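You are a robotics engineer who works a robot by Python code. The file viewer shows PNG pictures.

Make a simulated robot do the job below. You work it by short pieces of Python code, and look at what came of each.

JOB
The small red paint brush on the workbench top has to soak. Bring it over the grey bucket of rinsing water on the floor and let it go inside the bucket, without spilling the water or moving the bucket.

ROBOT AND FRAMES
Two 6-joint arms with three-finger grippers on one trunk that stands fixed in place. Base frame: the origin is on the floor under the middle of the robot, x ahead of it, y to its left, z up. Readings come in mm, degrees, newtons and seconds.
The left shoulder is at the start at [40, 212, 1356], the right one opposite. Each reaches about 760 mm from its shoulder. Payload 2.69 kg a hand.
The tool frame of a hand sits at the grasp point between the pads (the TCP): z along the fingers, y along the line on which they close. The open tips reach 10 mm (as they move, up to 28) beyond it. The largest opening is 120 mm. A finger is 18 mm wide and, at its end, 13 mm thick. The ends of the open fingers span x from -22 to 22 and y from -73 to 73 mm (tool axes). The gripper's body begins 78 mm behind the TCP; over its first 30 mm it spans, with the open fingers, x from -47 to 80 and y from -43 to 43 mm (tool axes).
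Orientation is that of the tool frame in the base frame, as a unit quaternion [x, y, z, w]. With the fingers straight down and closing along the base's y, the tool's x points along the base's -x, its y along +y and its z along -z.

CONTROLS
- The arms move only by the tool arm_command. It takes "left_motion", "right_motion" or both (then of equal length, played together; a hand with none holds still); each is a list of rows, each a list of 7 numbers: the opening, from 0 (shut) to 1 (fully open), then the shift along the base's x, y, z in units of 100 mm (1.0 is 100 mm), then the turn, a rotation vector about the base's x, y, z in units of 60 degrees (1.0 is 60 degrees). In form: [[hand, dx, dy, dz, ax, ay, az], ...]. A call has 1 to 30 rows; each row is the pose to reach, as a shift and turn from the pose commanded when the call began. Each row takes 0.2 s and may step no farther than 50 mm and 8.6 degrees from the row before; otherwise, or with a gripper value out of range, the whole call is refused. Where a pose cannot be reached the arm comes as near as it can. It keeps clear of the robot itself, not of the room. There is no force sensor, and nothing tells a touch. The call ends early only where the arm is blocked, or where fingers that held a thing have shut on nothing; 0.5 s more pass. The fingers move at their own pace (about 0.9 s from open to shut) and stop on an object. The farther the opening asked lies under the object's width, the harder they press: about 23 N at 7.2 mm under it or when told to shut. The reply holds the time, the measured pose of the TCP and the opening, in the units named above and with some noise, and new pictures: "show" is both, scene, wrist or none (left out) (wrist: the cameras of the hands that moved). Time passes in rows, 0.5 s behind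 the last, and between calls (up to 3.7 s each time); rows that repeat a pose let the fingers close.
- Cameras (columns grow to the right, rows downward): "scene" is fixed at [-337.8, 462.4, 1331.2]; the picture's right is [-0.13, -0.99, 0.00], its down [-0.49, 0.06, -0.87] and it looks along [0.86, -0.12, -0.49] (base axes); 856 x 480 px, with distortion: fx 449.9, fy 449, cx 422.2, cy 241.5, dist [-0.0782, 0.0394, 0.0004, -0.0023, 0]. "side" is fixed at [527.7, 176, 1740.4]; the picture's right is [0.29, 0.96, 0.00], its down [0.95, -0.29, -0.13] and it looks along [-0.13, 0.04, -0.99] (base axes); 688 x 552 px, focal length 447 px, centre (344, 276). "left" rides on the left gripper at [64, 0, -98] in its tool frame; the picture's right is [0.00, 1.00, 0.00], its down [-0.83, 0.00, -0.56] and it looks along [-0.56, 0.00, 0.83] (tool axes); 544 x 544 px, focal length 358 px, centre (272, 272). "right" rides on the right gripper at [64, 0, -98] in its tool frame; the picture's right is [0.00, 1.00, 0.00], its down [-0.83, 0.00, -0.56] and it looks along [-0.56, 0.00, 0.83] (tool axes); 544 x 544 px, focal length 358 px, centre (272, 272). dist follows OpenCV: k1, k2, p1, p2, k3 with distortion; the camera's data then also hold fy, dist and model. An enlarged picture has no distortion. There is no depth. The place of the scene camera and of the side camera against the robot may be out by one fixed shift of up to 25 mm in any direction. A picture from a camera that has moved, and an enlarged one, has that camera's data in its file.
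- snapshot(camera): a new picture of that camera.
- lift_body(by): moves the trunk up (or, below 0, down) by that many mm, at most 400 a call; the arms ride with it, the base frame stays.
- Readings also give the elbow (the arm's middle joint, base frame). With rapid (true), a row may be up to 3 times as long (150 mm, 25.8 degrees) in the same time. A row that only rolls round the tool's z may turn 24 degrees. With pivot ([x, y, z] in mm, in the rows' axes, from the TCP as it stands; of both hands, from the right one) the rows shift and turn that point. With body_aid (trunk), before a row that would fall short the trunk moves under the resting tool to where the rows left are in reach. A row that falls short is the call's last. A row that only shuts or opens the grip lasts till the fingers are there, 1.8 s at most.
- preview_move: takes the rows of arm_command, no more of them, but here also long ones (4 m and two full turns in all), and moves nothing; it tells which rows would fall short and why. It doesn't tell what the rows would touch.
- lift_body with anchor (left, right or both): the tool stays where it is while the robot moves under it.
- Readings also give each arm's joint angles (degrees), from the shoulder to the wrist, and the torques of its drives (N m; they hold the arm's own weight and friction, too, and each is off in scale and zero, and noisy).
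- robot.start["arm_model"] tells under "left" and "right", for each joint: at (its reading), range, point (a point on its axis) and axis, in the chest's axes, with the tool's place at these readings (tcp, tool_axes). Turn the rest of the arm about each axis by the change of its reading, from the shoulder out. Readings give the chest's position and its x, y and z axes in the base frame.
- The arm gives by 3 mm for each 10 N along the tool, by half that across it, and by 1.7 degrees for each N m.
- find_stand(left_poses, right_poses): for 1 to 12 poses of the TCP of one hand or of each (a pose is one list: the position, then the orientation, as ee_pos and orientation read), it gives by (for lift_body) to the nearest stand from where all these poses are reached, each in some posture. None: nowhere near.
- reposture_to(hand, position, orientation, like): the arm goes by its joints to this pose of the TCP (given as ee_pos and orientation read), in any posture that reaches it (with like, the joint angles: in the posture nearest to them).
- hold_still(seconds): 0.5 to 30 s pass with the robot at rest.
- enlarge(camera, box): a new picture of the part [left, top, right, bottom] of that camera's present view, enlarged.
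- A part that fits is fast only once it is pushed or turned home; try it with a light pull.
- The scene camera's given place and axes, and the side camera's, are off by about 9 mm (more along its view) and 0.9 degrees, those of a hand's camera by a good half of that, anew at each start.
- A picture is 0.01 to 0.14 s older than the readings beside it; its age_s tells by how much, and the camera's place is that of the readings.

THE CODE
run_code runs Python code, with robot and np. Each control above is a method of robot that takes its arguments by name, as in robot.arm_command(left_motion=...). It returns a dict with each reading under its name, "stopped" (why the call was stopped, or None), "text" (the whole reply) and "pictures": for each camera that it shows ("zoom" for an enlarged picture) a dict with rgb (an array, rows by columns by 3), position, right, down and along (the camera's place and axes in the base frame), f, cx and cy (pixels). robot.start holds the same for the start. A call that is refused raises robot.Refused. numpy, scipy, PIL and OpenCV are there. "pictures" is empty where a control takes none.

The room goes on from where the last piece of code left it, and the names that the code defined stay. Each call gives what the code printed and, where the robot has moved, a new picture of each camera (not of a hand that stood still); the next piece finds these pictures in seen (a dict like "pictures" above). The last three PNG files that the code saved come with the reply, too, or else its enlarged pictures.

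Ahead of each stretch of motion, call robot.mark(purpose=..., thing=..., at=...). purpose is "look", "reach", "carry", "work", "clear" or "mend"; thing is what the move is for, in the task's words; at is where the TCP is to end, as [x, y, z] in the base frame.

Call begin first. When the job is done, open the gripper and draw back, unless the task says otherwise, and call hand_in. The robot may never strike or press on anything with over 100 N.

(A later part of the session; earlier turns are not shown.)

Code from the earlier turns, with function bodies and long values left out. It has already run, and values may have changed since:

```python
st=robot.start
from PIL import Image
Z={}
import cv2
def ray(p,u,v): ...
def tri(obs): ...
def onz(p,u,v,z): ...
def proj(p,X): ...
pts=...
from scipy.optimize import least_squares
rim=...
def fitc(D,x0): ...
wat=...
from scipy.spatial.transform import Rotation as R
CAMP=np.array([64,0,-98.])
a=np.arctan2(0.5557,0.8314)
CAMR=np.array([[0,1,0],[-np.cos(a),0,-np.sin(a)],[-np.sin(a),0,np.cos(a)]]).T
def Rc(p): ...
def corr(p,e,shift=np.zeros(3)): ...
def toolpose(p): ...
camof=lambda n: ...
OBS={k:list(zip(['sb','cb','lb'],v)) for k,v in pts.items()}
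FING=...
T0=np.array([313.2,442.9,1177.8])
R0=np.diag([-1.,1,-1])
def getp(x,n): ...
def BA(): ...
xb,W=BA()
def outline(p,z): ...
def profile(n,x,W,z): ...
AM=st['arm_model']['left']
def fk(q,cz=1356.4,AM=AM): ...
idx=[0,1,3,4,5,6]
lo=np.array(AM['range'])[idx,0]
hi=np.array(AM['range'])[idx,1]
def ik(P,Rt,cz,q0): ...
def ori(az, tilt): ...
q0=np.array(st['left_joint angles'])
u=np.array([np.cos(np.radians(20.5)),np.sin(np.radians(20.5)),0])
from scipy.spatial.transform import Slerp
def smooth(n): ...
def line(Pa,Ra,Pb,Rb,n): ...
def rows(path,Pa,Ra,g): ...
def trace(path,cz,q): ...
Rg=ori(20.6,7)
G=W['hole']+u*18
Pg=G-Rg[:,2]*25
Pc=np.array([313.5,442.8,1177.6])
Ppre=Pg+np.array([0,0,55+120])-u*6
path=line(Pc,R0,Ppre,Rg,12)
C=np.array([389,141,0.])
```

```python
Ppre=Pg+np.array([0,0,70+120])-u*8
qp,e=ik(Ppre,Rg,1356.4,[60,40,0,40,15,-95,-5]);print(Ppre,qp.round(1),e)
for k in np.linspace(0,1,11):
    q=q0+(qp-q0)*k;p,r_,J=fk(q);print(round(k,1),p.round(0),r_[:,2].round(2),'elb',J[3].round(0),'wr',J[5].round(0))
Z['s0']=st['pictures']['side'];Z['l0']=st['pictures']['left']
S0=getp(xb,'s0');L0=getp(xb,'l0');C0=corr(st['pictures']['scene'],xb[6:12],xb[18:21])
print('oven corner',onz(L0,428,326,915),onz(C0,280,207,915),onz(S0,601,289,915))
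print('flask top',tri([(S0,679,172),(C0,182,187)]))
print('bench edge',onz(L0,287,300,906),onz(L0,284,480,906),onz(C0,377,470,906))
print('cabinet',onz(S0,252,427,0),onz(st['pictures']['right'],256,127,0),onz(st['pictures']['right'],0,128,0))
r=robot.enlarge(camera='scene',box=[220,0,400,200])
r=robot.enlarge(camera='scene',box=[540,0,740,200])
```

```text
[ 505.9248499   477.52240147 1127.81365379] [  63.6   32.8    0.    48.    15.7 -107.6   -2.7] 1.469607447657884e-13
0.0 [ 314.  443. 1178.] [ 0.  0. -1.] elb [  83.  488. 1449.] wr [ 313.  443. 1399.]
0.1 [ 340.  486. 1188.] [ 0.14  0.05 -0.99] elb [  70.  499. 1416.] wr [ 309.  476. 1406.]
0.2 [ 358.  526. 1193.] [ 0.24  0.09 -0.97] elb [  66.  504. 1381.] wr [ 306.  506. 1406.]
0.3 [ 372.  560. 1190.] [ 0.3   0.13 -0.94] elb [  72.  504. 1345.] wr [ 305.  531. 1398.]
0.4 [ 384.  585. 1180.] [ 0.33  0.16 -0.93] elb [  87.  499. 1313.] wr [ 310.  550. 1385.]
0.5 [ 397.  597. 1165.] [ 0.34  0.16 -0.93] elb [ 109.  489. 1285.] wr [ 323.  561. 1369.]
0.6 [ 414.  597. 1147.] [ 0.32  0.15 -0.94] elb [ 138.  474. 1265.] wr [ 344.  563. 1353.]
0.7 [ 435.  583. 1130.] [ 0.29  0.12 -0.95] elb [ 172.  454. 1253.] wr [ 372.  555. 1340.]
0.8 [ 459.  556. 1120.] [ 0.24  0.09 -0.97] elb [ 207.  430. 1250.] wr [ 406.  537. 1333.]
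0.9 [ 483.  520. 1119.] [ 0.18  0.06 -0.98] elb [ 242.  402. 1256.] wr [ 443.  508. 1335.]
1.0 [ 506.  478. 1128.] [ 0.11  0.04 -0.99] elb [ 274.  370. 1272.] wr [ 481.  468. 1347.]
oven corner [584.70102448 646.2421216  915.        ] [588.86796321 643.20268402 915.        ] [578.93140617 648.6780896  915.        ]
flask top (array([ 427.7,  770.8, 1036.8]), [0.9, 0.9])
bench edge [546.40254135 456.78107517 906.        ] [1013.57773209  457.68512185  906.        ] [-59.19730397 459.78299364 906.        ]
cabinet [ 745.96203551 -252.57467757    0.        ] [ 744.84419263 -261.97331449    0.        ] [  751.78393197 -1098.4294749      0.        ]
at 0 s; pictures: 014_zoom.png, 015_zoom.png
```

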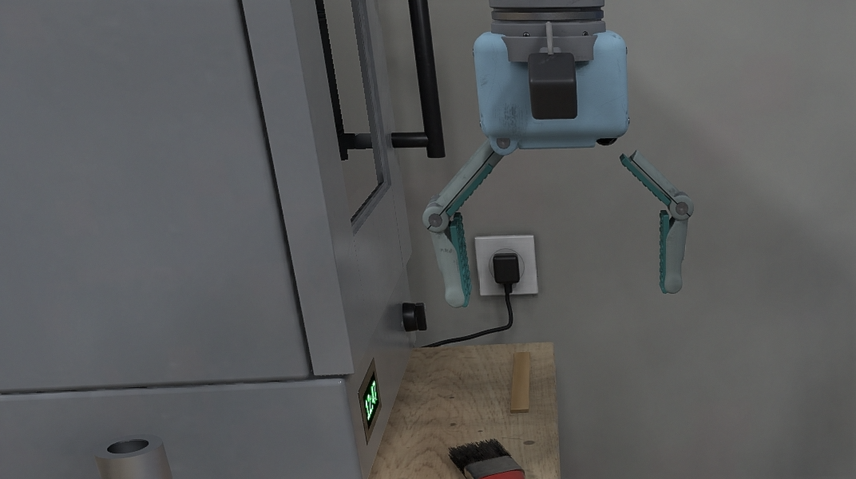

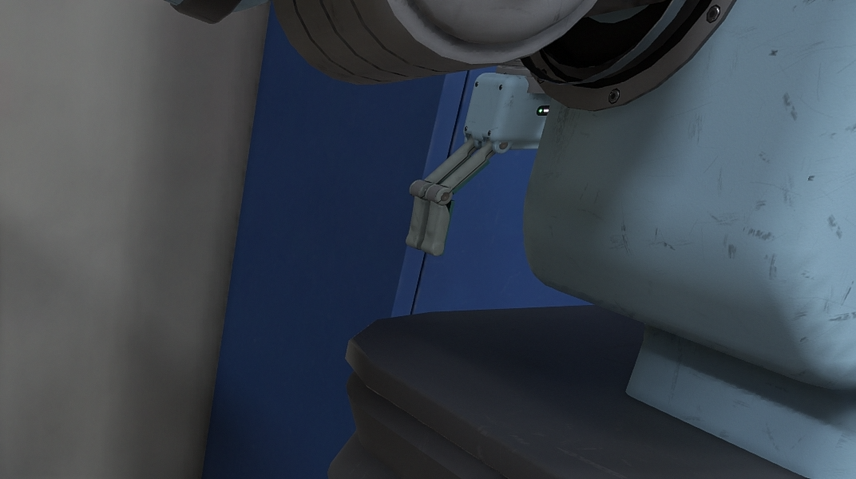

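```python
robot.mark(purpose="reach",thing="small red paint brush",at=Pg.round(0).tolist())
r=robot.reposture_to(hand='left',position=Ppre.tolist(),orientation=R.from_matrix(Rg).as_quat().tolist(),like=qp.tolist())
print(r['text'])
if r['stopped'] is None and np.linalg.norm(np.array(r['left_ee_pos'])-Ppre)<8:
    rA=r;Z['lA']=robot.snapshot(camera='left')['pictures']['left']
    r=robot.lift_body(by=-120);print(r['text'])
    rB=r
    Image.fromarray(Z['lA']['rgb']).save('lA.png')
```

```text
time_s: 2.4
left_ee_pos: [505.4, 477.6, 1127.0]
left_orientation: [-0.177, 0.982, 0.013, 0.061]
left_opening: 120.0
left_joint angles: [63.7, 32.6, 0.0, 48.1, 15.4, -107.5, -2.7]
left_joint torques: [20.43, 4.88, 0.73, 4.22, 0.11, 0.09, 0.12]
left_elbow: [272.7, 368.6, 1269.0]
right_ee_pos: [552.8, -212.0, 1137.7]
right_orientation: [0.0, 1.0, -0.001, -0.001]
right_opening: 120.0
right_joint angles: [69.8, 0.0, 0.0, 45.3, 0.0, -115.1, 0.0]
right_joint torques: [16.89, 0.97, -0.29, 6.17, 0.09, 0.18, 0.02]
right_elbow: [325.7, -213.2, 1281.7]
trunk travel left (down, up): [-483.0, 15.0]
chest position: [1.2, 0.0, 1356.4]
chest axes: [[1.0, -0.0001, -0.0001], [0.0001, 1.0, -0.0003], [0.0001, 0.0003, 1.0]]
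time_s: 4.4
left_ee_pos: [505.6, 478.4, 1008.2]
left_orientation: [-0.177, 0.982, 0.012, 0.061]
left_opening: 120.0
left_joint angles: [63.8, 32.7, 0.0, 47.8, 15.5, -107.4, -2.8]
left_joint torques: [20.4, 4.25, 0.92, 4.41, 0.17, 0.21, 0.11]
left_elbow: [272.1, 369.4, 1150.6]
right_ee_pos: [552.2, -211.9, 1017.1]
right_orientation: [0.0, 1.0, -0.001, 0.0]
right_opening: 120.0
right_joint angles: [69.9, 0.0, 0.0, 45.1, 0.0, -115.0, 0.0]
right_joint torques: [15.79, 0.13, -0.88, 6.04, 0.03, 0.07, 0.03]
right_elbow: [326.3, -210.9, 1159.6]
trunk travel left (down, up): [-363.0, 135.0]
chest position: [-0.1, 0.8, 1234.7]
chest axes: [[1.0, 0.0, -0.0001], [0.0, 1.0, -0.0002], [0.0001, 0.0002, 1.0]]
at 4 s; pictures: scene, right, left, side, lA.png
```

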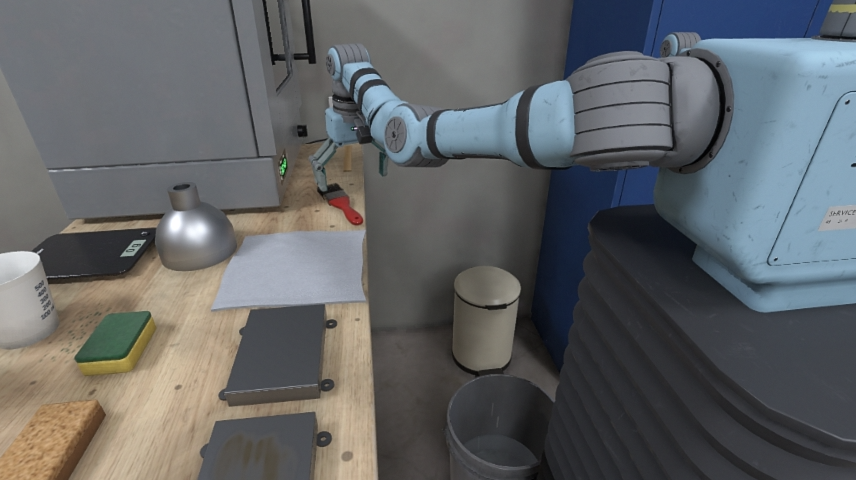

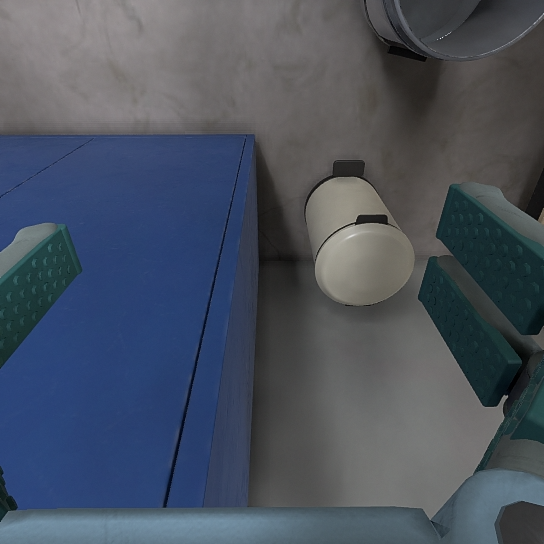

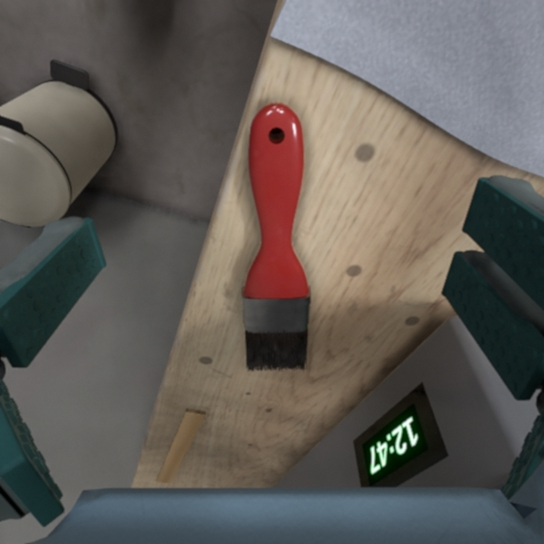

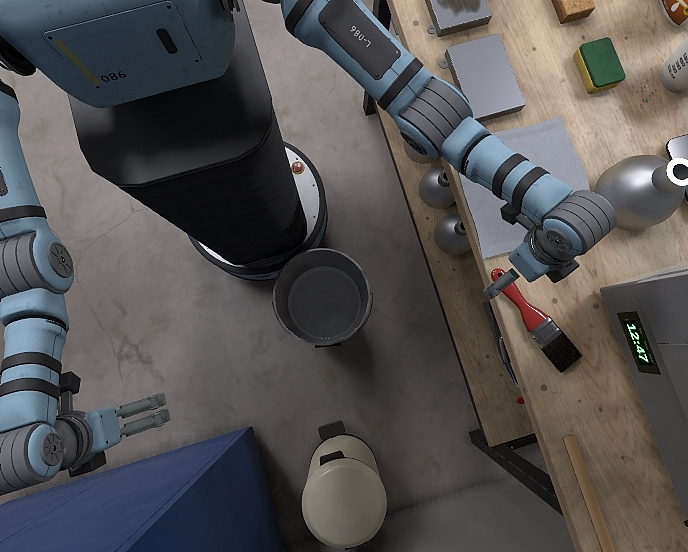

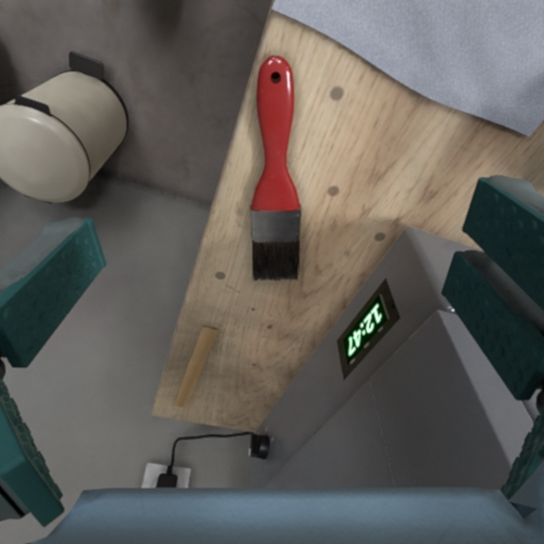

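```python
Z['lB']=seen['left']
def cent(p,u0,v0,rad):
    g=p['rgb'][...,0].astype(float);u0=int(u0);v0=int(v0)
    w=g[v0-rad:v0+rad+1,u0-rad:u0+rad+1];bg=np.median(np.r_[w[0],w[-1],w[:,0],w[:,-1]]);fg=w[rad-1:rad+2,rad-1:rad+2].mean()
    m=np.clip(((bg-w)/(bg-fg)-0.35)/0.4,0,1);yy,xx=np.mgrid[-rad:rad+1,-rad:rad+1]
    return (u0+(m*xx).sum()/m.sum()+.5,v0+(m*yy).sum()/m.sum()+.5)
new={'hole':[('lA',275,77,8),('lB',276,135,12)],'knot1':[('lA',336,93,10),('lB',365,152,14)],'knot2':[('lA',333,190,9),('lB',353,270,11)],'knot3':[('lA',219,275,8),('lB',205,360,9)]}
for k,v in new.items():
    for n,a_,b_,rad in v:
        c=cent(Z[n],a_,b_,rad);print(k,n,np.round(c,1),proj(getp(xb,n),W[k]).round(1));OBS[k].append((n,c))
print(toolpose(Z['lA'])[0],toolpose(Z['lB'])[0])
ps=[]
for i in range(6):
    s=robot.snapshot(camera='left');ps.append(toolpose(s['pictures']['left'])[0]);print(ps[-1].round(1),s.get('left_ee_pos'))
xb,W=BA()
profile('lB',xb,W,913.5)
r=robot.enlarge(camera='left',box=[190,85,380,275]);Z['lC']=r['pictures']['zoom']
r=robot.enlarge(camera='scene',box=[320,185,380,230]);Z['cC']=r['pictures']['zoom']
```

```text
hole lA [275.8  77.4] [275.6  73.8]
hole lB [276.7 135.4] [276.4 132.3]
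knot1 lA [336.9  93.6] [337.3  90.1]
knot1 lB [365.1 152.9] [367.  150.1]
knot2 lA [333.3 191.2] [334. 189.]
knot2 lB [354.1 271. ] [355.8 271.1]
knot3 lA [220.2 275.6] [220.  274.6]
knot3 lB [205.9 360.5] [205.  362.7]
[ 505.76494108  476.67025934 1128.63057297] [ 505.69480953  477.44076558 1008.99992288]
[ 505.7  477.4 1009. ] None
[ 505.7  477.4 1009. ] None
[ 505.7  477.4 1009. ] None
[ 505.7  477.4 1009. ] None
[ 505.7  477.4 1009. ] None
[ 505.7  477.4 1009. ] None
cost 19.35387591537754 88
[[-2.21  3.55 -0.18  0.11  0.37  0.09]
 [-0.15  0.59 -8.95 -0.48 -0.12  0.05]
 [-1.73  2.9   5.4  -0.07 -0.23  0.01]] [ -3.13 -14.67   4.6   -0.74  -0.  ] rim [390.  136.7 368.8 150. ] [1.8 1.8 4.3 0.8]
hole [502.1 476.1 914.8] [0.6 0.4 1.1]
knot1 [498.9 528.1 900.7] [0.5 0.4 1.1]
knot2 [579.1 565.2 900.2] [0.7 0.5 1.2]
knot3 [723.7 489.9 900.1] [1.2 0.5 1.3]
ferrTopL [619.2 496.4 913.9] [1.4 0.8 1.7]
ferrTopR [602.4 538.4 914.1] [1.3 0.9 1.7]
ferrBotL [652.7 507.9 915.4] [1.4 0.9 1.7]
ferrBotR [635.4 550.5 914.5] [1.4 0.9 1.7]
tipL [707.5 525.3 914.5] [1.6 0.9 1.8]
tipR [688.9 573.3 914.1] [1.5 1.  1.7]
bail [421.5 296.1 300.9] [1.8 1.5 4.8]
lB az 20.6 s -14.1 118.7
[(-10, (18.6), (0.0)), (-5, (23.9), (-0.0)), (0, (25.8), (-0.3)), (5, (27.3), (-0.2)), (10, (28.3), (-0.0)), (15, (28.9), (0.0)), (20, (28.8), (-0.3)), (25, (27.6), (0.0)), (30, (26.9), (0.0)), (35, (25.1), (0.0)), (40, (24.3), (0.0)), (45, (22.4), (0.0)), (50, (20.3), (-0.0)), (55, (19.4), (0.0)), (60, (18.5), (0.0)), (65, (18.1), (0.3)), (70, (19.0), (0.0)), (75, (22.5), (-0.3)), (80, (26.8), (-0.3)), (85, (31.1), (-0.3)), (90, (34.9), (0.0)), (95, (38.1), (0.0)), (100, (41.3), (0.0)), (105, (43.3), (-0.0)), (110, (45.3), (-0.0))]
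at 4 s; pictures: 026_zoom.png, 027_zoom.png
```

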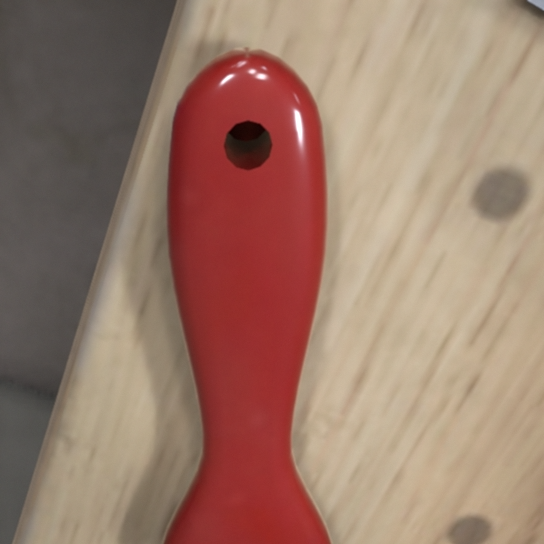

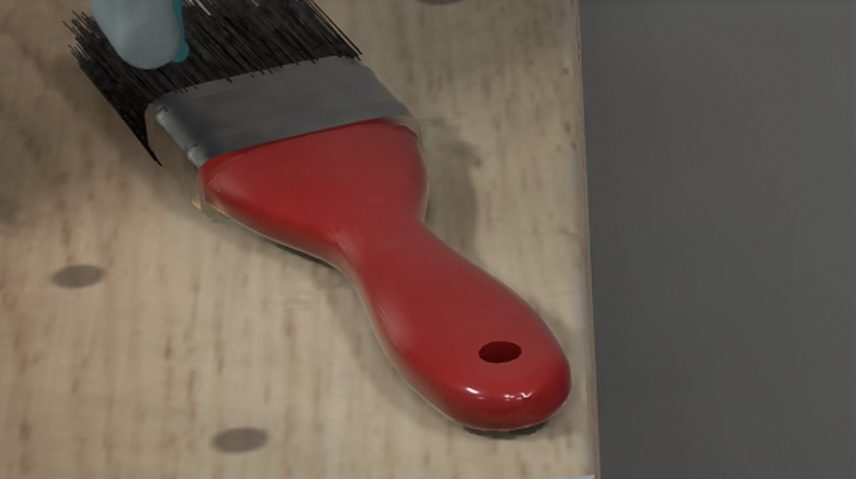

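```python
profile('lC',xb,W,908)
Pnow=toolpose(Z['lB'])[0];Rnow=Rg.copy()
u=np.array([np.cos(np.radians(20.6)),np.sin(np.radians(20.6)),0])
Rg2=ori(20.6,5.5);G=W['hole']+u*18;G[2]=907.8
ztcp=900.4+28*np.cos(np.radians(5.5))+22*np.sin(np.radians(5.5))+1.1
Pg2=G-Rg2[:,2]*(ztcp-G[2])/np.cos(np.radians(5.5));print(Pg2,Pg2-Pnow)
path=line(Pnow,Rnow,Pg2,Rg2,8)
trace(path,1236.4,rB['left_joint angles'])
m=rows(path,Pnow,Rnow,[.82,.65,.5,.44,.44,.44,.44,.44])
pv=robot.preview_move(left_motion=m);print(pv)
if 'short' not in pv['text'] or 'no row' in pv['text'].lower():
    robot.mark(purpose="reach",thing="small red paint brush",at=Pg2.round(0).tolist())
    r=robot.arm_command(left_motion=m);print(r['text'])
```

```text
lC az 20.6 s -12.8 99.9
Traceback (most recent call last):
  File "code11", line 2, in <module>
    profile('lC',xb,W,908)
    ~~~~~~~^^^^^^^^^^^^^^^
  File "code6", line 14, in profile
    print([(s0,round(np.ptp(t[abs(s-s0)<.7]),1),round((t[abs(s-s0)<.7].max()+t[abs(s-s0)<.7].min())/2,1)) for s0 in range(-10,111,5)].__repr__().replace('np.float64',''))
                     ~~~~~~^^^^^^^^^^^^^^^^^
ValueError: zero-size array to reduction operation maximum which has no identity
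at 4 s; pictures: none, as the robot has not moved
```

```python
Pnow=toolpose(Z['lB'])[0];Rnow=Rg.copy()
u=np.array([np.cos(np.radians(20.6)),np.sin(np.radians(20.6)),0])
Rg2=ori(20.6,5.5);G=W['hole']+u*19;G[2]=907.8
ztcp=900.4+28*np.cos(np.radians(5.5))+22*np.sin(np.radians(5.5))+1.1
Pg2=G-Rg2[:,2]*(ztcp-G[2])/np.cos(np.radians(5.5));print(Pg2,Pg2-Pnow)
path=line(Pnow,Rnow,Pg2,Rg2,8)
trace(path,1236.4,rB['left_joint angles'])
m=rows(path,Pnow,Rnow,[.82,.65,.5,.44,.44,.44,.44,.44])
pv=robot.preview_move(left_motion=m);print(pv)
if 'would fall short' not in pv['text']:
    robot.mark(purpose="reach",thing="small red paint brush",at=Pg2.round(0).tolist())
    r=robot.arm_command(left_motion=m);print(r['text'])
    rC=r
    Z['cD']=robot.enlarge(camera='scene',box=[320,185,390,235])['pictures']['zoom']
    Z['lD']=robot.enlarge(camera='left',box=[150,110,410,370])['pictures']['zoom']
```

```text
[517.77660907 482.01552575 931.47970011] [ 12.08179954   4.57476017 -77.52022277]
[ 506.  478. 1006.] [  64.   33.    0.   48.   16. -107.   -3.] 0.0 elb [ 274.  370. 1151.] wr [ 481.  468. 1224.]
[508. 478. 997.] [  63.   32.    0.   46.   15. -105.   -3.] 0.0 elb [ 274.  369. 1150.] wr [ 483.  469. 1216.]
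[510. 479. 984.] [  63.   32.    0.   43.   15. -103.   -4.] 0.0 elb [ 275.  367. 1149.] wr [ 486.  470. 1203.]
[512. 480. 970.] [  64.   32.    0.   39.   15. -100.   -4.] 0.0 elb [ 277.  365. 1150.] wr [ 489.  471. 1189.]
[514. 481. 956.] [ 64.  31.   0.  34.  14. -96.  -5.] 0.0 elb [ 280.  363. 1153.] wr [ 492.  473. 1175.]
[516. 481. 944.] [ 66.  30.   0.  29.  13. -92.  -6.] 0.0 elb [ 283.  360. 1159.] wr [ 495.  474. 1163.]
[517. 482. 935.] [ 68.  30.   0.  23.  11. -88.  -7.] 0.0 elb [ 287.  359. 1168.] wr [ 497.  474. 1154.]
[518. 482. 931.] [ 70.  30.   0.  19.  11. -86.  -8.] 0.0 elb [ 289.  358. 1174.] wr [ 498.  475. 1151.]
{'stopped': None, 'text': 'every row is in reach', 'every row is in reach': '', 'pictures': {}}
time_s: 6.6
left_ee_pos: [516.1, 481.8, 929.2]
left_orientation: [-0.178, 0.983, 0.009, 0.048]
left_opening: 53.1
left_joint angles: [68.8, 29.8, 0.0, 20.1, 11.1, -86.0, -7.4]
left_joint torques: [20.69, 3.36, 0.81, 4.7, -0.02, 0.31, 0.1]
left_elbow: [287.5, 357.7, 1169.1]
right_ee_pos: [552.0, -212.6, 1016.4]
right_orientation: [0.0, 1.0, -0.001, 0.0]
right_opening: 120.0
right_joint angles: [69.7, 0.0, 0.0, 45.3, 0.0, -115.1, 0.0]
right_joint torques: [16.95, 0.41, -1.1, 6.31, 0.11, 0.02, 0.03]
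right_elbow: [327.9, -212.0, 1161.6]
left joints allow a turn about the tool's z of: [160.0, -180.0]
trunk travel left (down, up): [-363.0, 135.0]
chest position: [-0.4, 0.3, 1234.9]
chest axes: [[1.0, 0.0, 0.0002], [0.0, 1.0, 0.0002], [-0.0002, -0.0002, 1.0]]
at 7 s; pictures: scene, left, side, 030_zoom.png, 031_zoom.png
```

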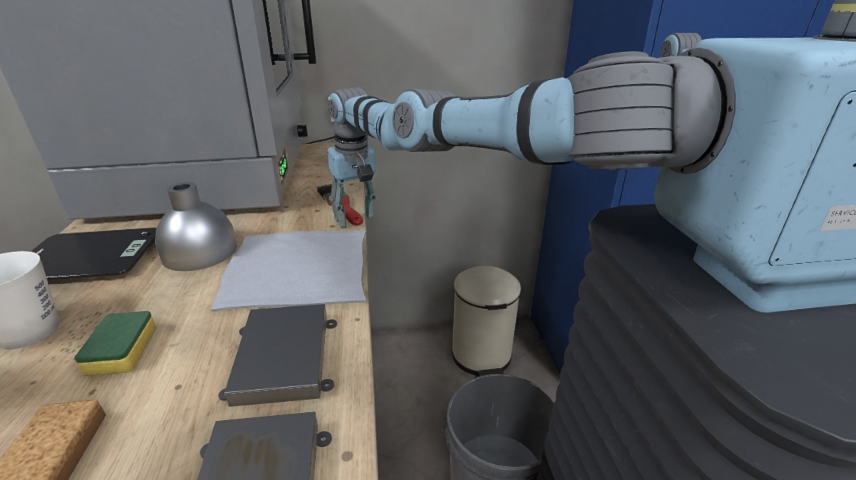

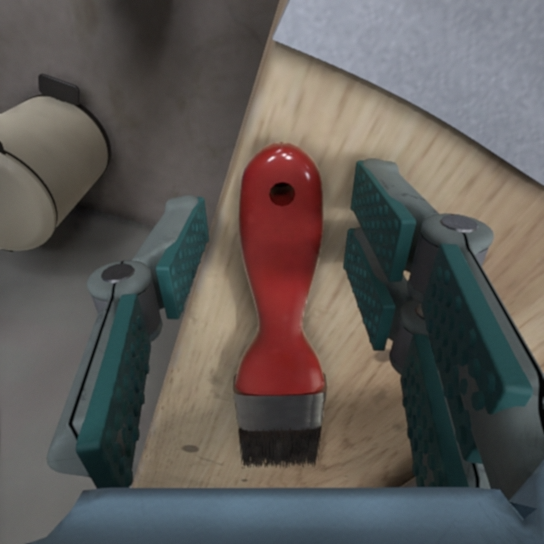

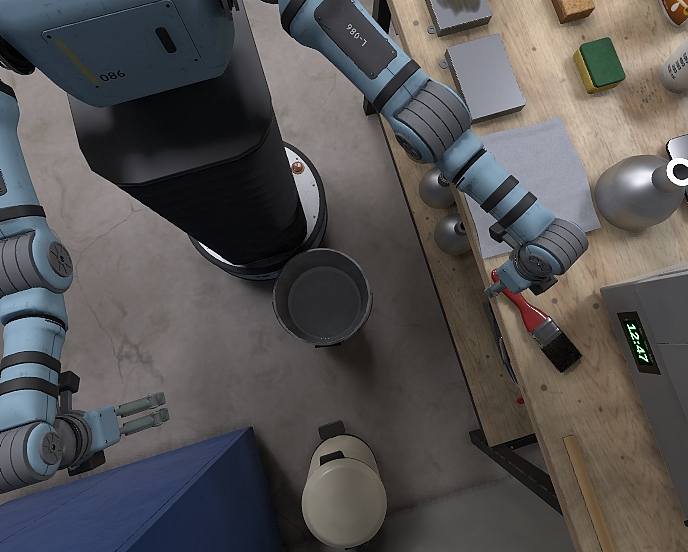

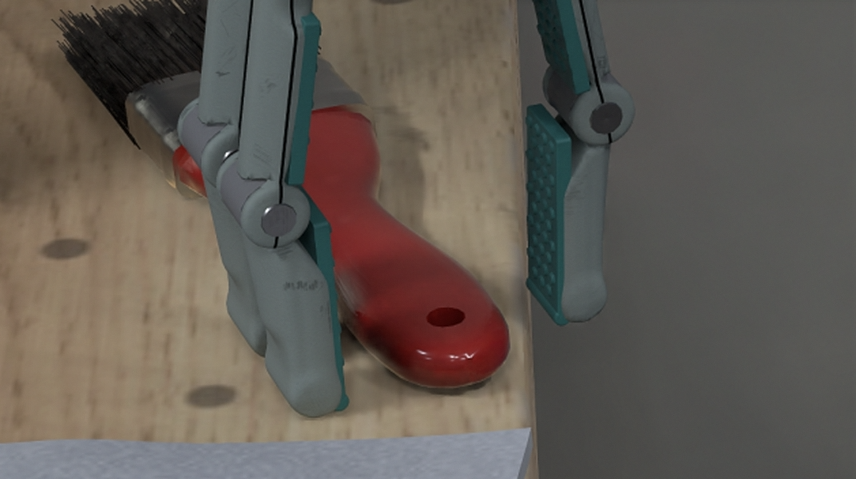

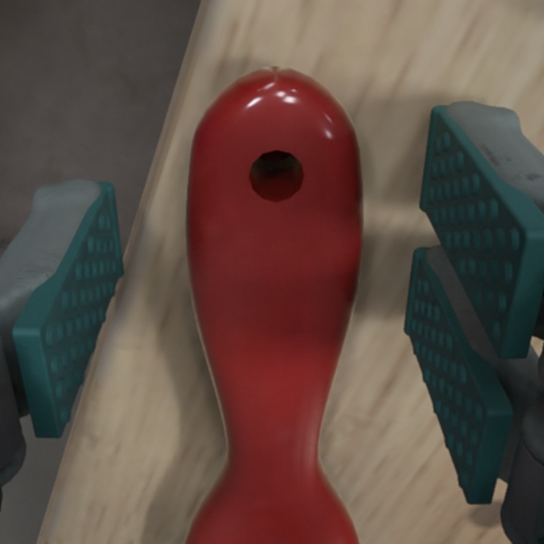

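```python
cD=getp(xb,'cD');lD=getp(xb,'lD');TD,RD=toolpose(Z['lD']);print(TD)
for k,a_,b_ in [('rear finger',(346,408),(432,105)),('thumb rear',(558,325),(113,182)),('thumb front',(527,285),(124,272)),('hole',(446,317),(276,176))]:
    X=tri([(cD,*a_),(lD,*b_)]);print(k,X,(RD.T@(X[0]-TD)).round(1))
for uv,y in [((432,105),26.5),((113,182),-26.5),((124,272),-26.5),((404,330),26.5)]:
    o,d=ray(lD,*uv);o=RD.T@(o-TD);d=RD.T@d;X=o+d*(y-o[1])/d[1];print(X.round(1),(TD+RD@X).round(1))
```

```text
[515.8157902  480.68502742 930.2586249 ]
rear finger (array([488.2, 498.5, 901.2]), [0.2, 0.2]) [22.5 26.3 26.9]
thumb rear (array([518.8, 452.4, 902.7]), [0.9, 0.9]) [  9.7 -27.5  26.8]
thumb front (array([534.2, 458.6, 905.7]), [0.8, 0.8]) [ -7.1 -27.1  25.4]
hole (array([502.2, 476.2, 914.9]), [0.5, 0.5]) [15.8  0.5 13.9]
[22.3 26.5 27.3] [488.4 498.8 900.8]
[  9.7 -26.5  25.9] [518.3 453.3 903.6]
[ -8.1 -26.5  26.5] [535.  459.5 904.7]
[-20.9  26.5  26.6] [528.6 513.6 905.8]
at 7 s; pictures: none, as the robot has not moved
```

```python
r=robot.arm_command(left_motion=[[0,0,0.003,0.004,0,0,0]]*3);print(r['left_opening'],r['left_ee_pos'],r['stopped'])
Pnow=np.array([516.2,481.6,930.3]);Rnow=Rg2.copy()
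if 22<r['left_opening']<33:
    Pl=Pnow+np.array([-12,-8,50])
    robot.mark(purpose="carry",thing="small red paint brush",at=[416,92,290])
    r=robot.arm_command(left_motion=rows(line(Pnow,Rnow,Pl,Rnow,5),Pnow,Rnow,0));print(r['text'])
    Pnow=Pl;rE=r
    Z['cE']=robot.enlarge(camera='scene',box=[300,150,400,235])['pictures']['zoom']
```

```text
30.8 [517.2, 482.0, 931.4] None
time_s: 9.3
left_ee_pos: [504.5, 474.8, 980.5]
left_orientation: [-0.177, 0.983, 0.009, 0.045]
left_opening: 30.8
left_joint angles: [62.7, 31.6, 0.0, 43.8, 14.9, -104.1, -3.1]
left_joint torques: [22.01, 4.65, 0.87, 4.64, -0.02, 0.16, 0.12]
left_elbow: [276.6, 366.2, 1144.9]
right_ee_pos: [552.3, -212.0, 1016.1]
right_orientation: [0.0, 1.0, -0.001, -0.001]
right_opening: 120.0
right_joint angles: [69.8, 0.0, 0.0, 45.3, 0.0, -115.2, 0.0]
right_joint torques: [16.04, 0.57, -0.39, 6.25, 0.07, 0.16, 0.03]
right_elbow: [327.9, -212.0, 1161.6]
left joints allow a turn about the tool's z of: [170.0, -170.0]
trunk travel left (down, up): [-363.0, 135.0]
chest position: [0.3, 0.9, 1234.3]
chest axes: [[1.0, 0.0, -0.0004], [0.0, 1.0, -0.0003], [0.0004, 0.0003, 1.0]]
at 9 s; pictures: scene, left, side, 035_zoom.png
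```

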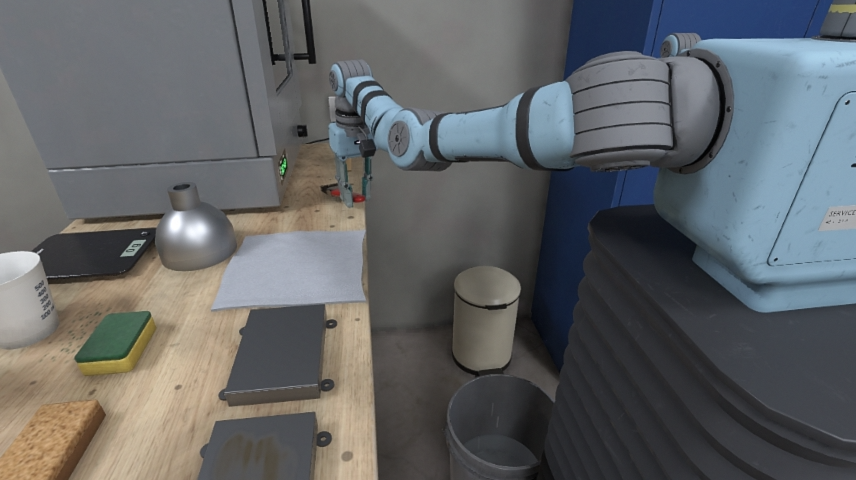

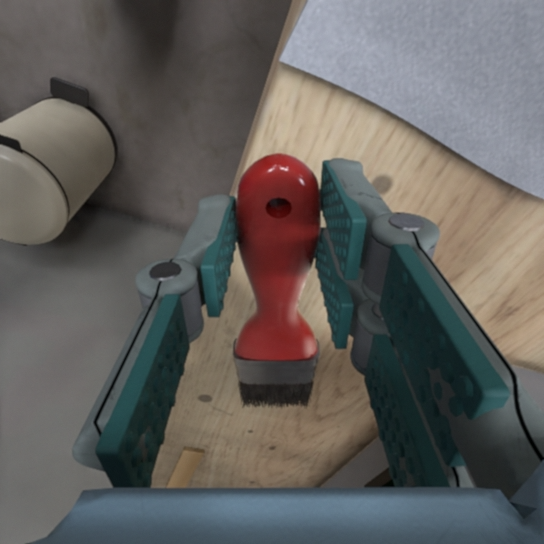

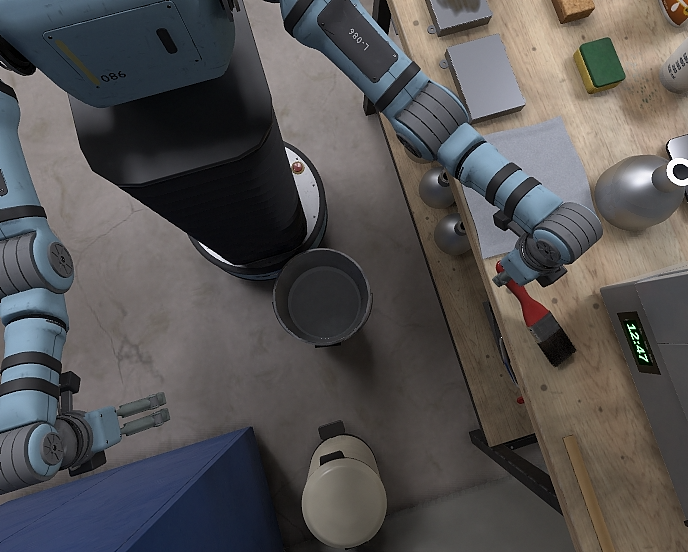

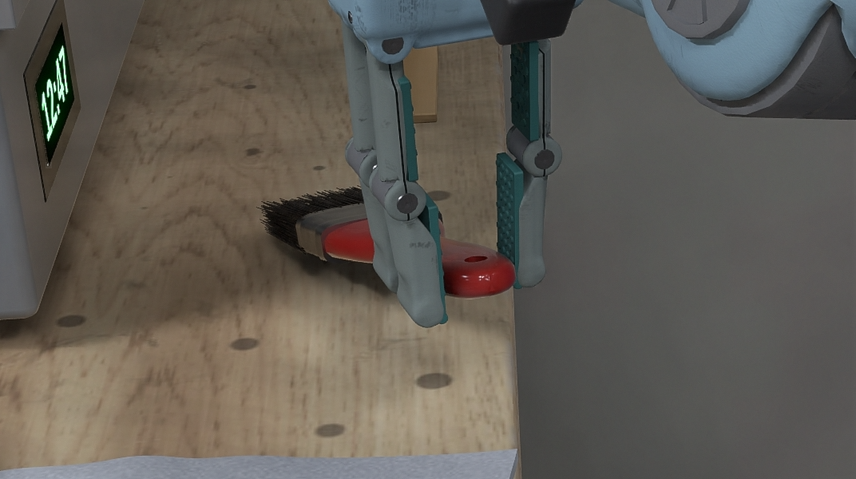

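```python
Z['lE']=robot.enlarge(camera='left',box=[200,140,360,300])['pictures']['zoom']
Z['lF']=robot.enlarge(camera='left',box=[200,290,360,450])['pictures']['zoom']
Z['sE']=robot.enlarge(camera='side',box=[470,240,600,380])['pictures']['zoom']
```

```text
at 9 s; pictures: 037_zoom.png, 038_zoom.png, 039_zoom.png
```

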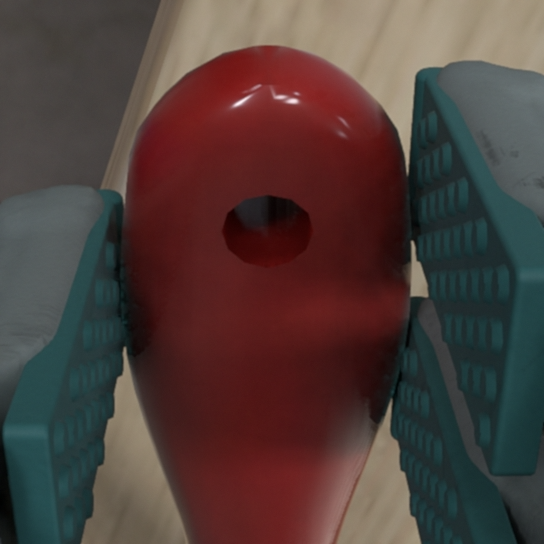

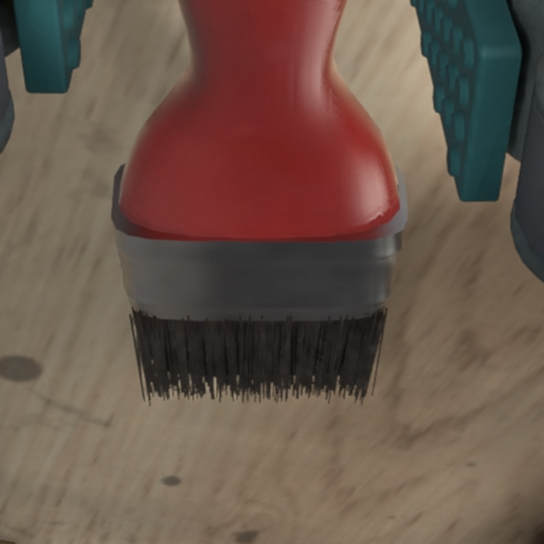

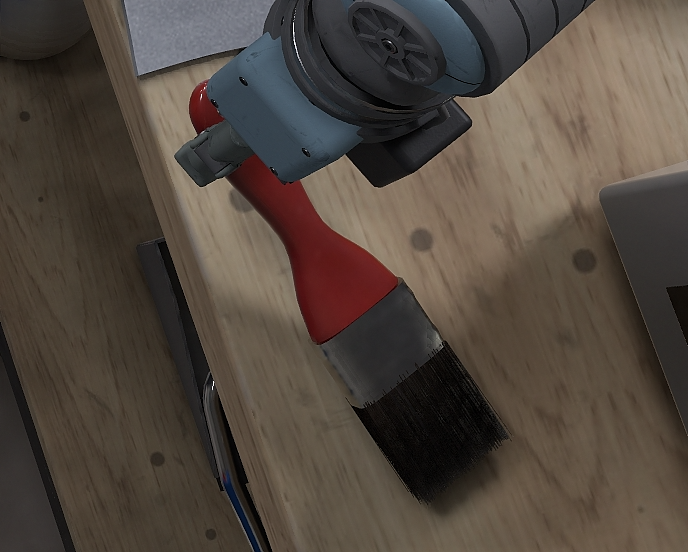

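```python
cE,lE,lF,sE=[getp(xb,n) for n in ['cE','lE','lF','sE']];TE,RE=toolpose(Z['lE']);print(TE)
for k,o in [('hole',[(cE,476,259),(lE,267,231)]),('tipR',[(cE,263,204),(lF,373,399),(sE,511,438)]),('tipL',[(lF,146,402),(sE,424,504)]),('ferrTopR',[(cE,322,229),(lF,385,236),(sE,400,283)]),('ferrTopL',[(lF,135,237),(sE,322,342)]),('rear finger',[(cE,446,322),(lE,416,68)]),('thumb',[(cE,516,288),(lE,122,190)])]:
    X=tri(o);print(k,X,(RE.T@(X[0]-TE)).round(1))
```

```text
[504.8959417  473.56321079 981.42370426]
hole (array([494.8, 469.3, 968.8]), [0.6, 0.6]) [12.1 -0.6 11.5]
tipR (array([675.7, 563.1, 920.5]), [1.6, 1.8, 0.6]) [-184.7   24.8   78.6]
tipL (array([692.6, 514.8, 921.3]), [1.1, 1.1]) [-183.9  -26.4   77.6]
ferrTopR (array([592.9, 529.5, 942.2]), [1.2, 0.9, 0.8]) [-97.8  22.   48.7]
ferrTopL (array([607.4, 487.3, 942.4]), [1.8, 1.8]) [-96.8 -22.7  48.2]
rear finger (array([481.7, 481.1, 950.5]), [0.2, 0.2]) [22. 15. 29.]
thumb (array([504.1, 456.1, 952.2]), [0.9, 0.9]) [  9.5 -16.2  28.4]
at 9 s; pictures: none, as the robot has not moved
```

```python
s=robot.enlarge(camera='scene',box=[300,150,400,235]);print({k:v for k,v in s.items() if k!='pictures'})
Z['cF']=s['pictures']['zoom']
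def shift(a,b,box):
    l,t,r_,b_=box;A=cv2.cvtColor(a['rgb'],cv2.COLOR_RGB2GRAY)[t:b_,l:r_].astype(np.float32);B=cv2.cvtColor(b['rgb'],cv2.COLOR_RGB2GRAY)[t:b_,l:r_].astype(np.float32)
    w=np.eye(2,3,dtype=np.float32);c,w=cv2.findTransformECC(A,B,w,cv2.MOTION_TRANSLATION);return w[:,2].round(2),round(c,3)
print(shift(Z['cE'],Z['cF'],(270,195,360,260)),shift(Z['cE'],Z['cF'],(200,320,300,370)))
im=np.hstack([Z['cE']['rgb'][150:340,230:560],Z['cF']['rgb'][150:340,230:560]])
Image.fromarray(np.clip(im*1.5,0,255).astype(np.uint8)).resize((1320,380),Image.LANCZOS).save('cmp.png')
```

```text
{'stopped': None, 'text': '5.58 times; it has an f, cx and cy of its own', '5.58 times; it has an f, cx and cy of its own': ''}
(array([-0.01,  0.  ], dtype=float32), 1.0) (array([-0.01,  0.01], dtype=float32), 0.999)
at 9 s; pictures: cmp.png
```

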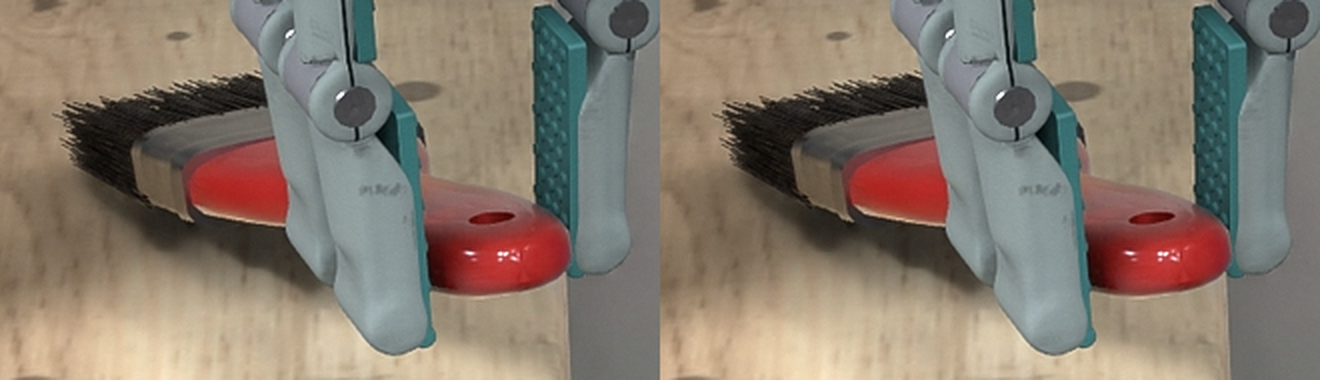

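```python
Z['sR']=robot.enlarge(camera='side',box=[0,350,180,500])['pictures']['zoom']
def fitc2(D,x0):
    def res(x):
        return [np.hypot(*(onz(getp(xb,k),*uv,x[2])[:2]-x[:2]))-x[3] for k,v in D.items() for uv in v]
    s=least_squares(res,x0);return s.x.round(1),np.round(s.fun,1)
print(fitc2(rim,[400,150,350,150]));print(fitc2(wat,[400,150,100,130]))
sR=getp(xb,'sR');im=np.clip(sR['rgb']*1.4,0,255).astype(np.uint8).copy()
T=np.array([552.3,-212,1017])
for x in range(-100,101,50):
    for z in range(-250,1,50):
        p=proj(sR,T+R0@np.array([x,0,z])).astype(int);cv2.circle(im,tuple(p.tolist()),3,(255,255,0),-1);cv2.putText(im,f'{x},{z}',tuple(p.tolist()),0,0.35,(255,255,0))
Image.fromarray(im).save('grid.png')
```

```text
(array([390. , 136.7, 368.8, 150. ]), array([ 0.9,  0.2,  0.5, -0. ,  1.2,  0.4,  0.7,  1.1, -0.5, -0.4, -1.6,
       -1.4, -2.6, -0.4, -0.9, -1.2, -1.2,  1.5,  0.8, -0.7,  0.9,  0.1,
        1.8,  1.9, -1.4]))
(array([388.6, 136.2, 123.7, 131.6]), array([-0.4,  0.2,  0.5, -0.2, -0.1,  0.3, -0.4,  0.1,  0.1, -0.2, -0.4,
        0.1,  0.2,  0.1]))
at 9 s; pictures: grid.png
```

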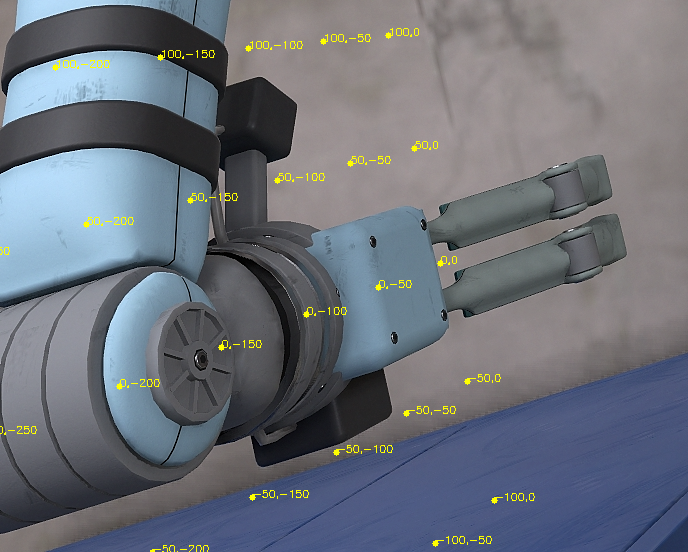

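```python
C=np.array([389.5,136.5,0]);azd,tld=125,-33
h=np.array([np.cos(np.radians(azd)),np.sin(np.radians(azd)),0])
Pd=C-52*h+[0,0,280];Rd=ori(azd,tld);Ph=Pd+[0,0,355]
ctrl=[Pnow,Pnow+[25,-170,35],np.array([470,110,900.]),Ph]
N=26;ss=smooth(N);path=[]
for s in ss:
    P=(1-s)**3*ctrl[0]+3*s*(1-s)**2*ctrl[1]+3*s*s*(1-s)*ctrl[2]+s**3*ctrl[3]
    path.append((P,ori(20.6+(azd-20.6)*s**1.4,5.5+(tld-5.5)*s**1.2)))
q=np.array(rE['left_joint angles']);Pp,Rp=Pnow,Rnow
for P,Rt in path:
    q,e=ik(P,Rt,1235,q);J=fk(q,1235)[2]
    print(P.round(0),q.round(0),round(e,1),'elb',J[3].round(0),'tip',(P+Rt@[-180,25,91]).round(0),round(np.linalg.norm(P-Pp)),round(np.degrees(R.from_matrix(Rt@Rp.T).magnitude()),1));Pp,Rp=P,Rt
m=rows(path,Pnow,Rnow,0)
print(robot.preview_move(left_motion=m)['text'])
```

```text
[505. 471. 981.] [  62.   32.    0.   46.   16. -105.   -2.] 0.0 elb [ 273.  366. 1141.] tip [671. 561. 907.] 2 0.1
[505. 465. 982.] [  61.   31.    0.   47.   16. -106.   -1.] 0.0 elb [ 274.  363. 1139.] tip [672. 555. 908.] 7 0.4
[507. 455. 984.] [  61.   30.    0.   49.   15. -108.    1.] 0.0 elb [ 276.  359. 1137.] tip [671. 547. 908.] 10 0.8
[508. 441. 985.] [  61.   29.    0.   51.   15. -110.    3.] 0.0 elb [ 279.  352. 1134.] tip [670. 536. 907.] 14 1.4
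[509. 424. 986.] [  61.   27.    0.   52.   14. -112.    7.] 0.0 elb [ 283.  343. 1130.] tip [667. 523. 905.] 17 2.0
[510. 404. 986.] [  60.   24.    0.   54.   13. -114.   11.] 0.0 elb [ 286.  333. 1127.] tip [662. 509. 902.] 20 2.6
[510. 381. 985.] [  61.   22.    0.   54.   12. -115.   16.] 3.0 elb [ 292.  321. 1126.] tip [654. 494. 896.] 22 3.3
[509. 357. 981.] [  62.   19.    0.   51.   10. -115.   21.] 8.3 elb [ 298.  307. 1128.] tip [644. 477. 887.] 25 4.0
[508. 331. 975.] [  62.   16.    0.   49.   10. -115.   27.] 12.4 elb [ 303.  293. 1128.] tip [631. 459. 875.] 27 4.6
[505. 305. 966.] [  62.   13.    0.   47.   10. -115.   34.] 15.1 elb [ 305.  280. 1125.] tip [614. 440. 860.] 28 5.2
[501. 278. 954.] [  60.   11.    0.   48.   11. -115.   42.] 16.3 elb [ 304.  268. 1116.] tip [595. 420. 842.] 30 5.8
[496. 252. 939.] [  57.    9.    0.   51.   13. -115.   51.] 15.6 elb [ 299.  257. 1101.] tip [572. 398. 821.] 31 6.2
[490. 226. 920.] [  52.    7.    0.   56.   15. -115.   60.] 12.0 elb [ 288.  247. 1079.] tip [547. 376. 796.] 32 6.6
[484. 202. 899.] [  47.    5.    0.   63.   18. -115.   69.] 4.2 elb [ 273.  239. 1056.] tip [521. 353. 768.] 33 6.9
[476. 180. 875.] [  42.    4.    0.   66.   19. -113.   78.] 0.0 elb [ 258.  230. 1037.] tip [495. 329. 738.] 33 7.1
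[469. 161. 848.] [  38.    2.    0.   67.   21. -108.   85.] 0.0 elb [ 243.  224. 1021.] tip [469. 305. 705.] 34 7.2
[461. 144. 820.] [  34.    1.    0.   68.   22. -102.   91.] 0.0 elb [ 226.  219. 1006.] tip [444. 281. 672.] 34 7.1
[454. 130. 792.] [ 29.   0.   0.  68.  23. -95.  96.] 0.0 elb [208. 214. 993.] tip [421. 258. 638.] 33 7.0
[447. 118. 763.] [ 25.  -0.   0.  67.  24. -88. 100.] 0.0 elb [191. 210. 982.] tip [401. 237. 604.] 32 6.7
[440. 110. 734.] [ 22.  -1.   0.  64.  25. -80. 103.] 0.0 elb [176. 207. 974.] tip [384. 218. 572.] 30 6.2
[434. 103. 708.] [ 20.  -1.   0.  61.  27. -71. 105.] 0.0 elb [165. 205. 968.] tip [370. 201. 542.] 28 5.6
[429.  99. 684.] [ 18.  -2.   0.  56.  28. -63. 106.] 0.0 elb [158. 203. 965.] tip [359. 187. 515.] 25 4.9
[425.  96. 664.] [ 18.  -2.   0.  51.  30. -56. 106.] 0.0 elb [156. 202. 964.] tip [351. 177. 492.] 21 4.0
[422.  95. 648.] [ 18.  -2.   0.  46.  33. -50. 105.] 0.0 elb [156. 201. 964.] tip [345. 169. 475.] 16 3.0
[420.  94. 638.] [ 18.  -2.   0.  42.  35. -46. 103.] 0.0 elb [158. 200. 965.] tip [342. 164. 464.] 10 1.9
[419.  94. 635.] [ 18.  -2.   0.  41.  36. -45. 103.] 0.0 elb [160. 200. 966.] tip [341. 163. 461.] 3 0.7
left hand would fall short: row 8, 9, 10, 11, 12, 13, 14, 15 (row 8: joint 5 at its end (1 is at the shoulder); short by 19.0 mm and 3.0 degrees; another posture of the arm reaches the last pose; with body_aid the robot looks for a place from which the rows are in reach)
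at 9 s; pictures: scene, side
```

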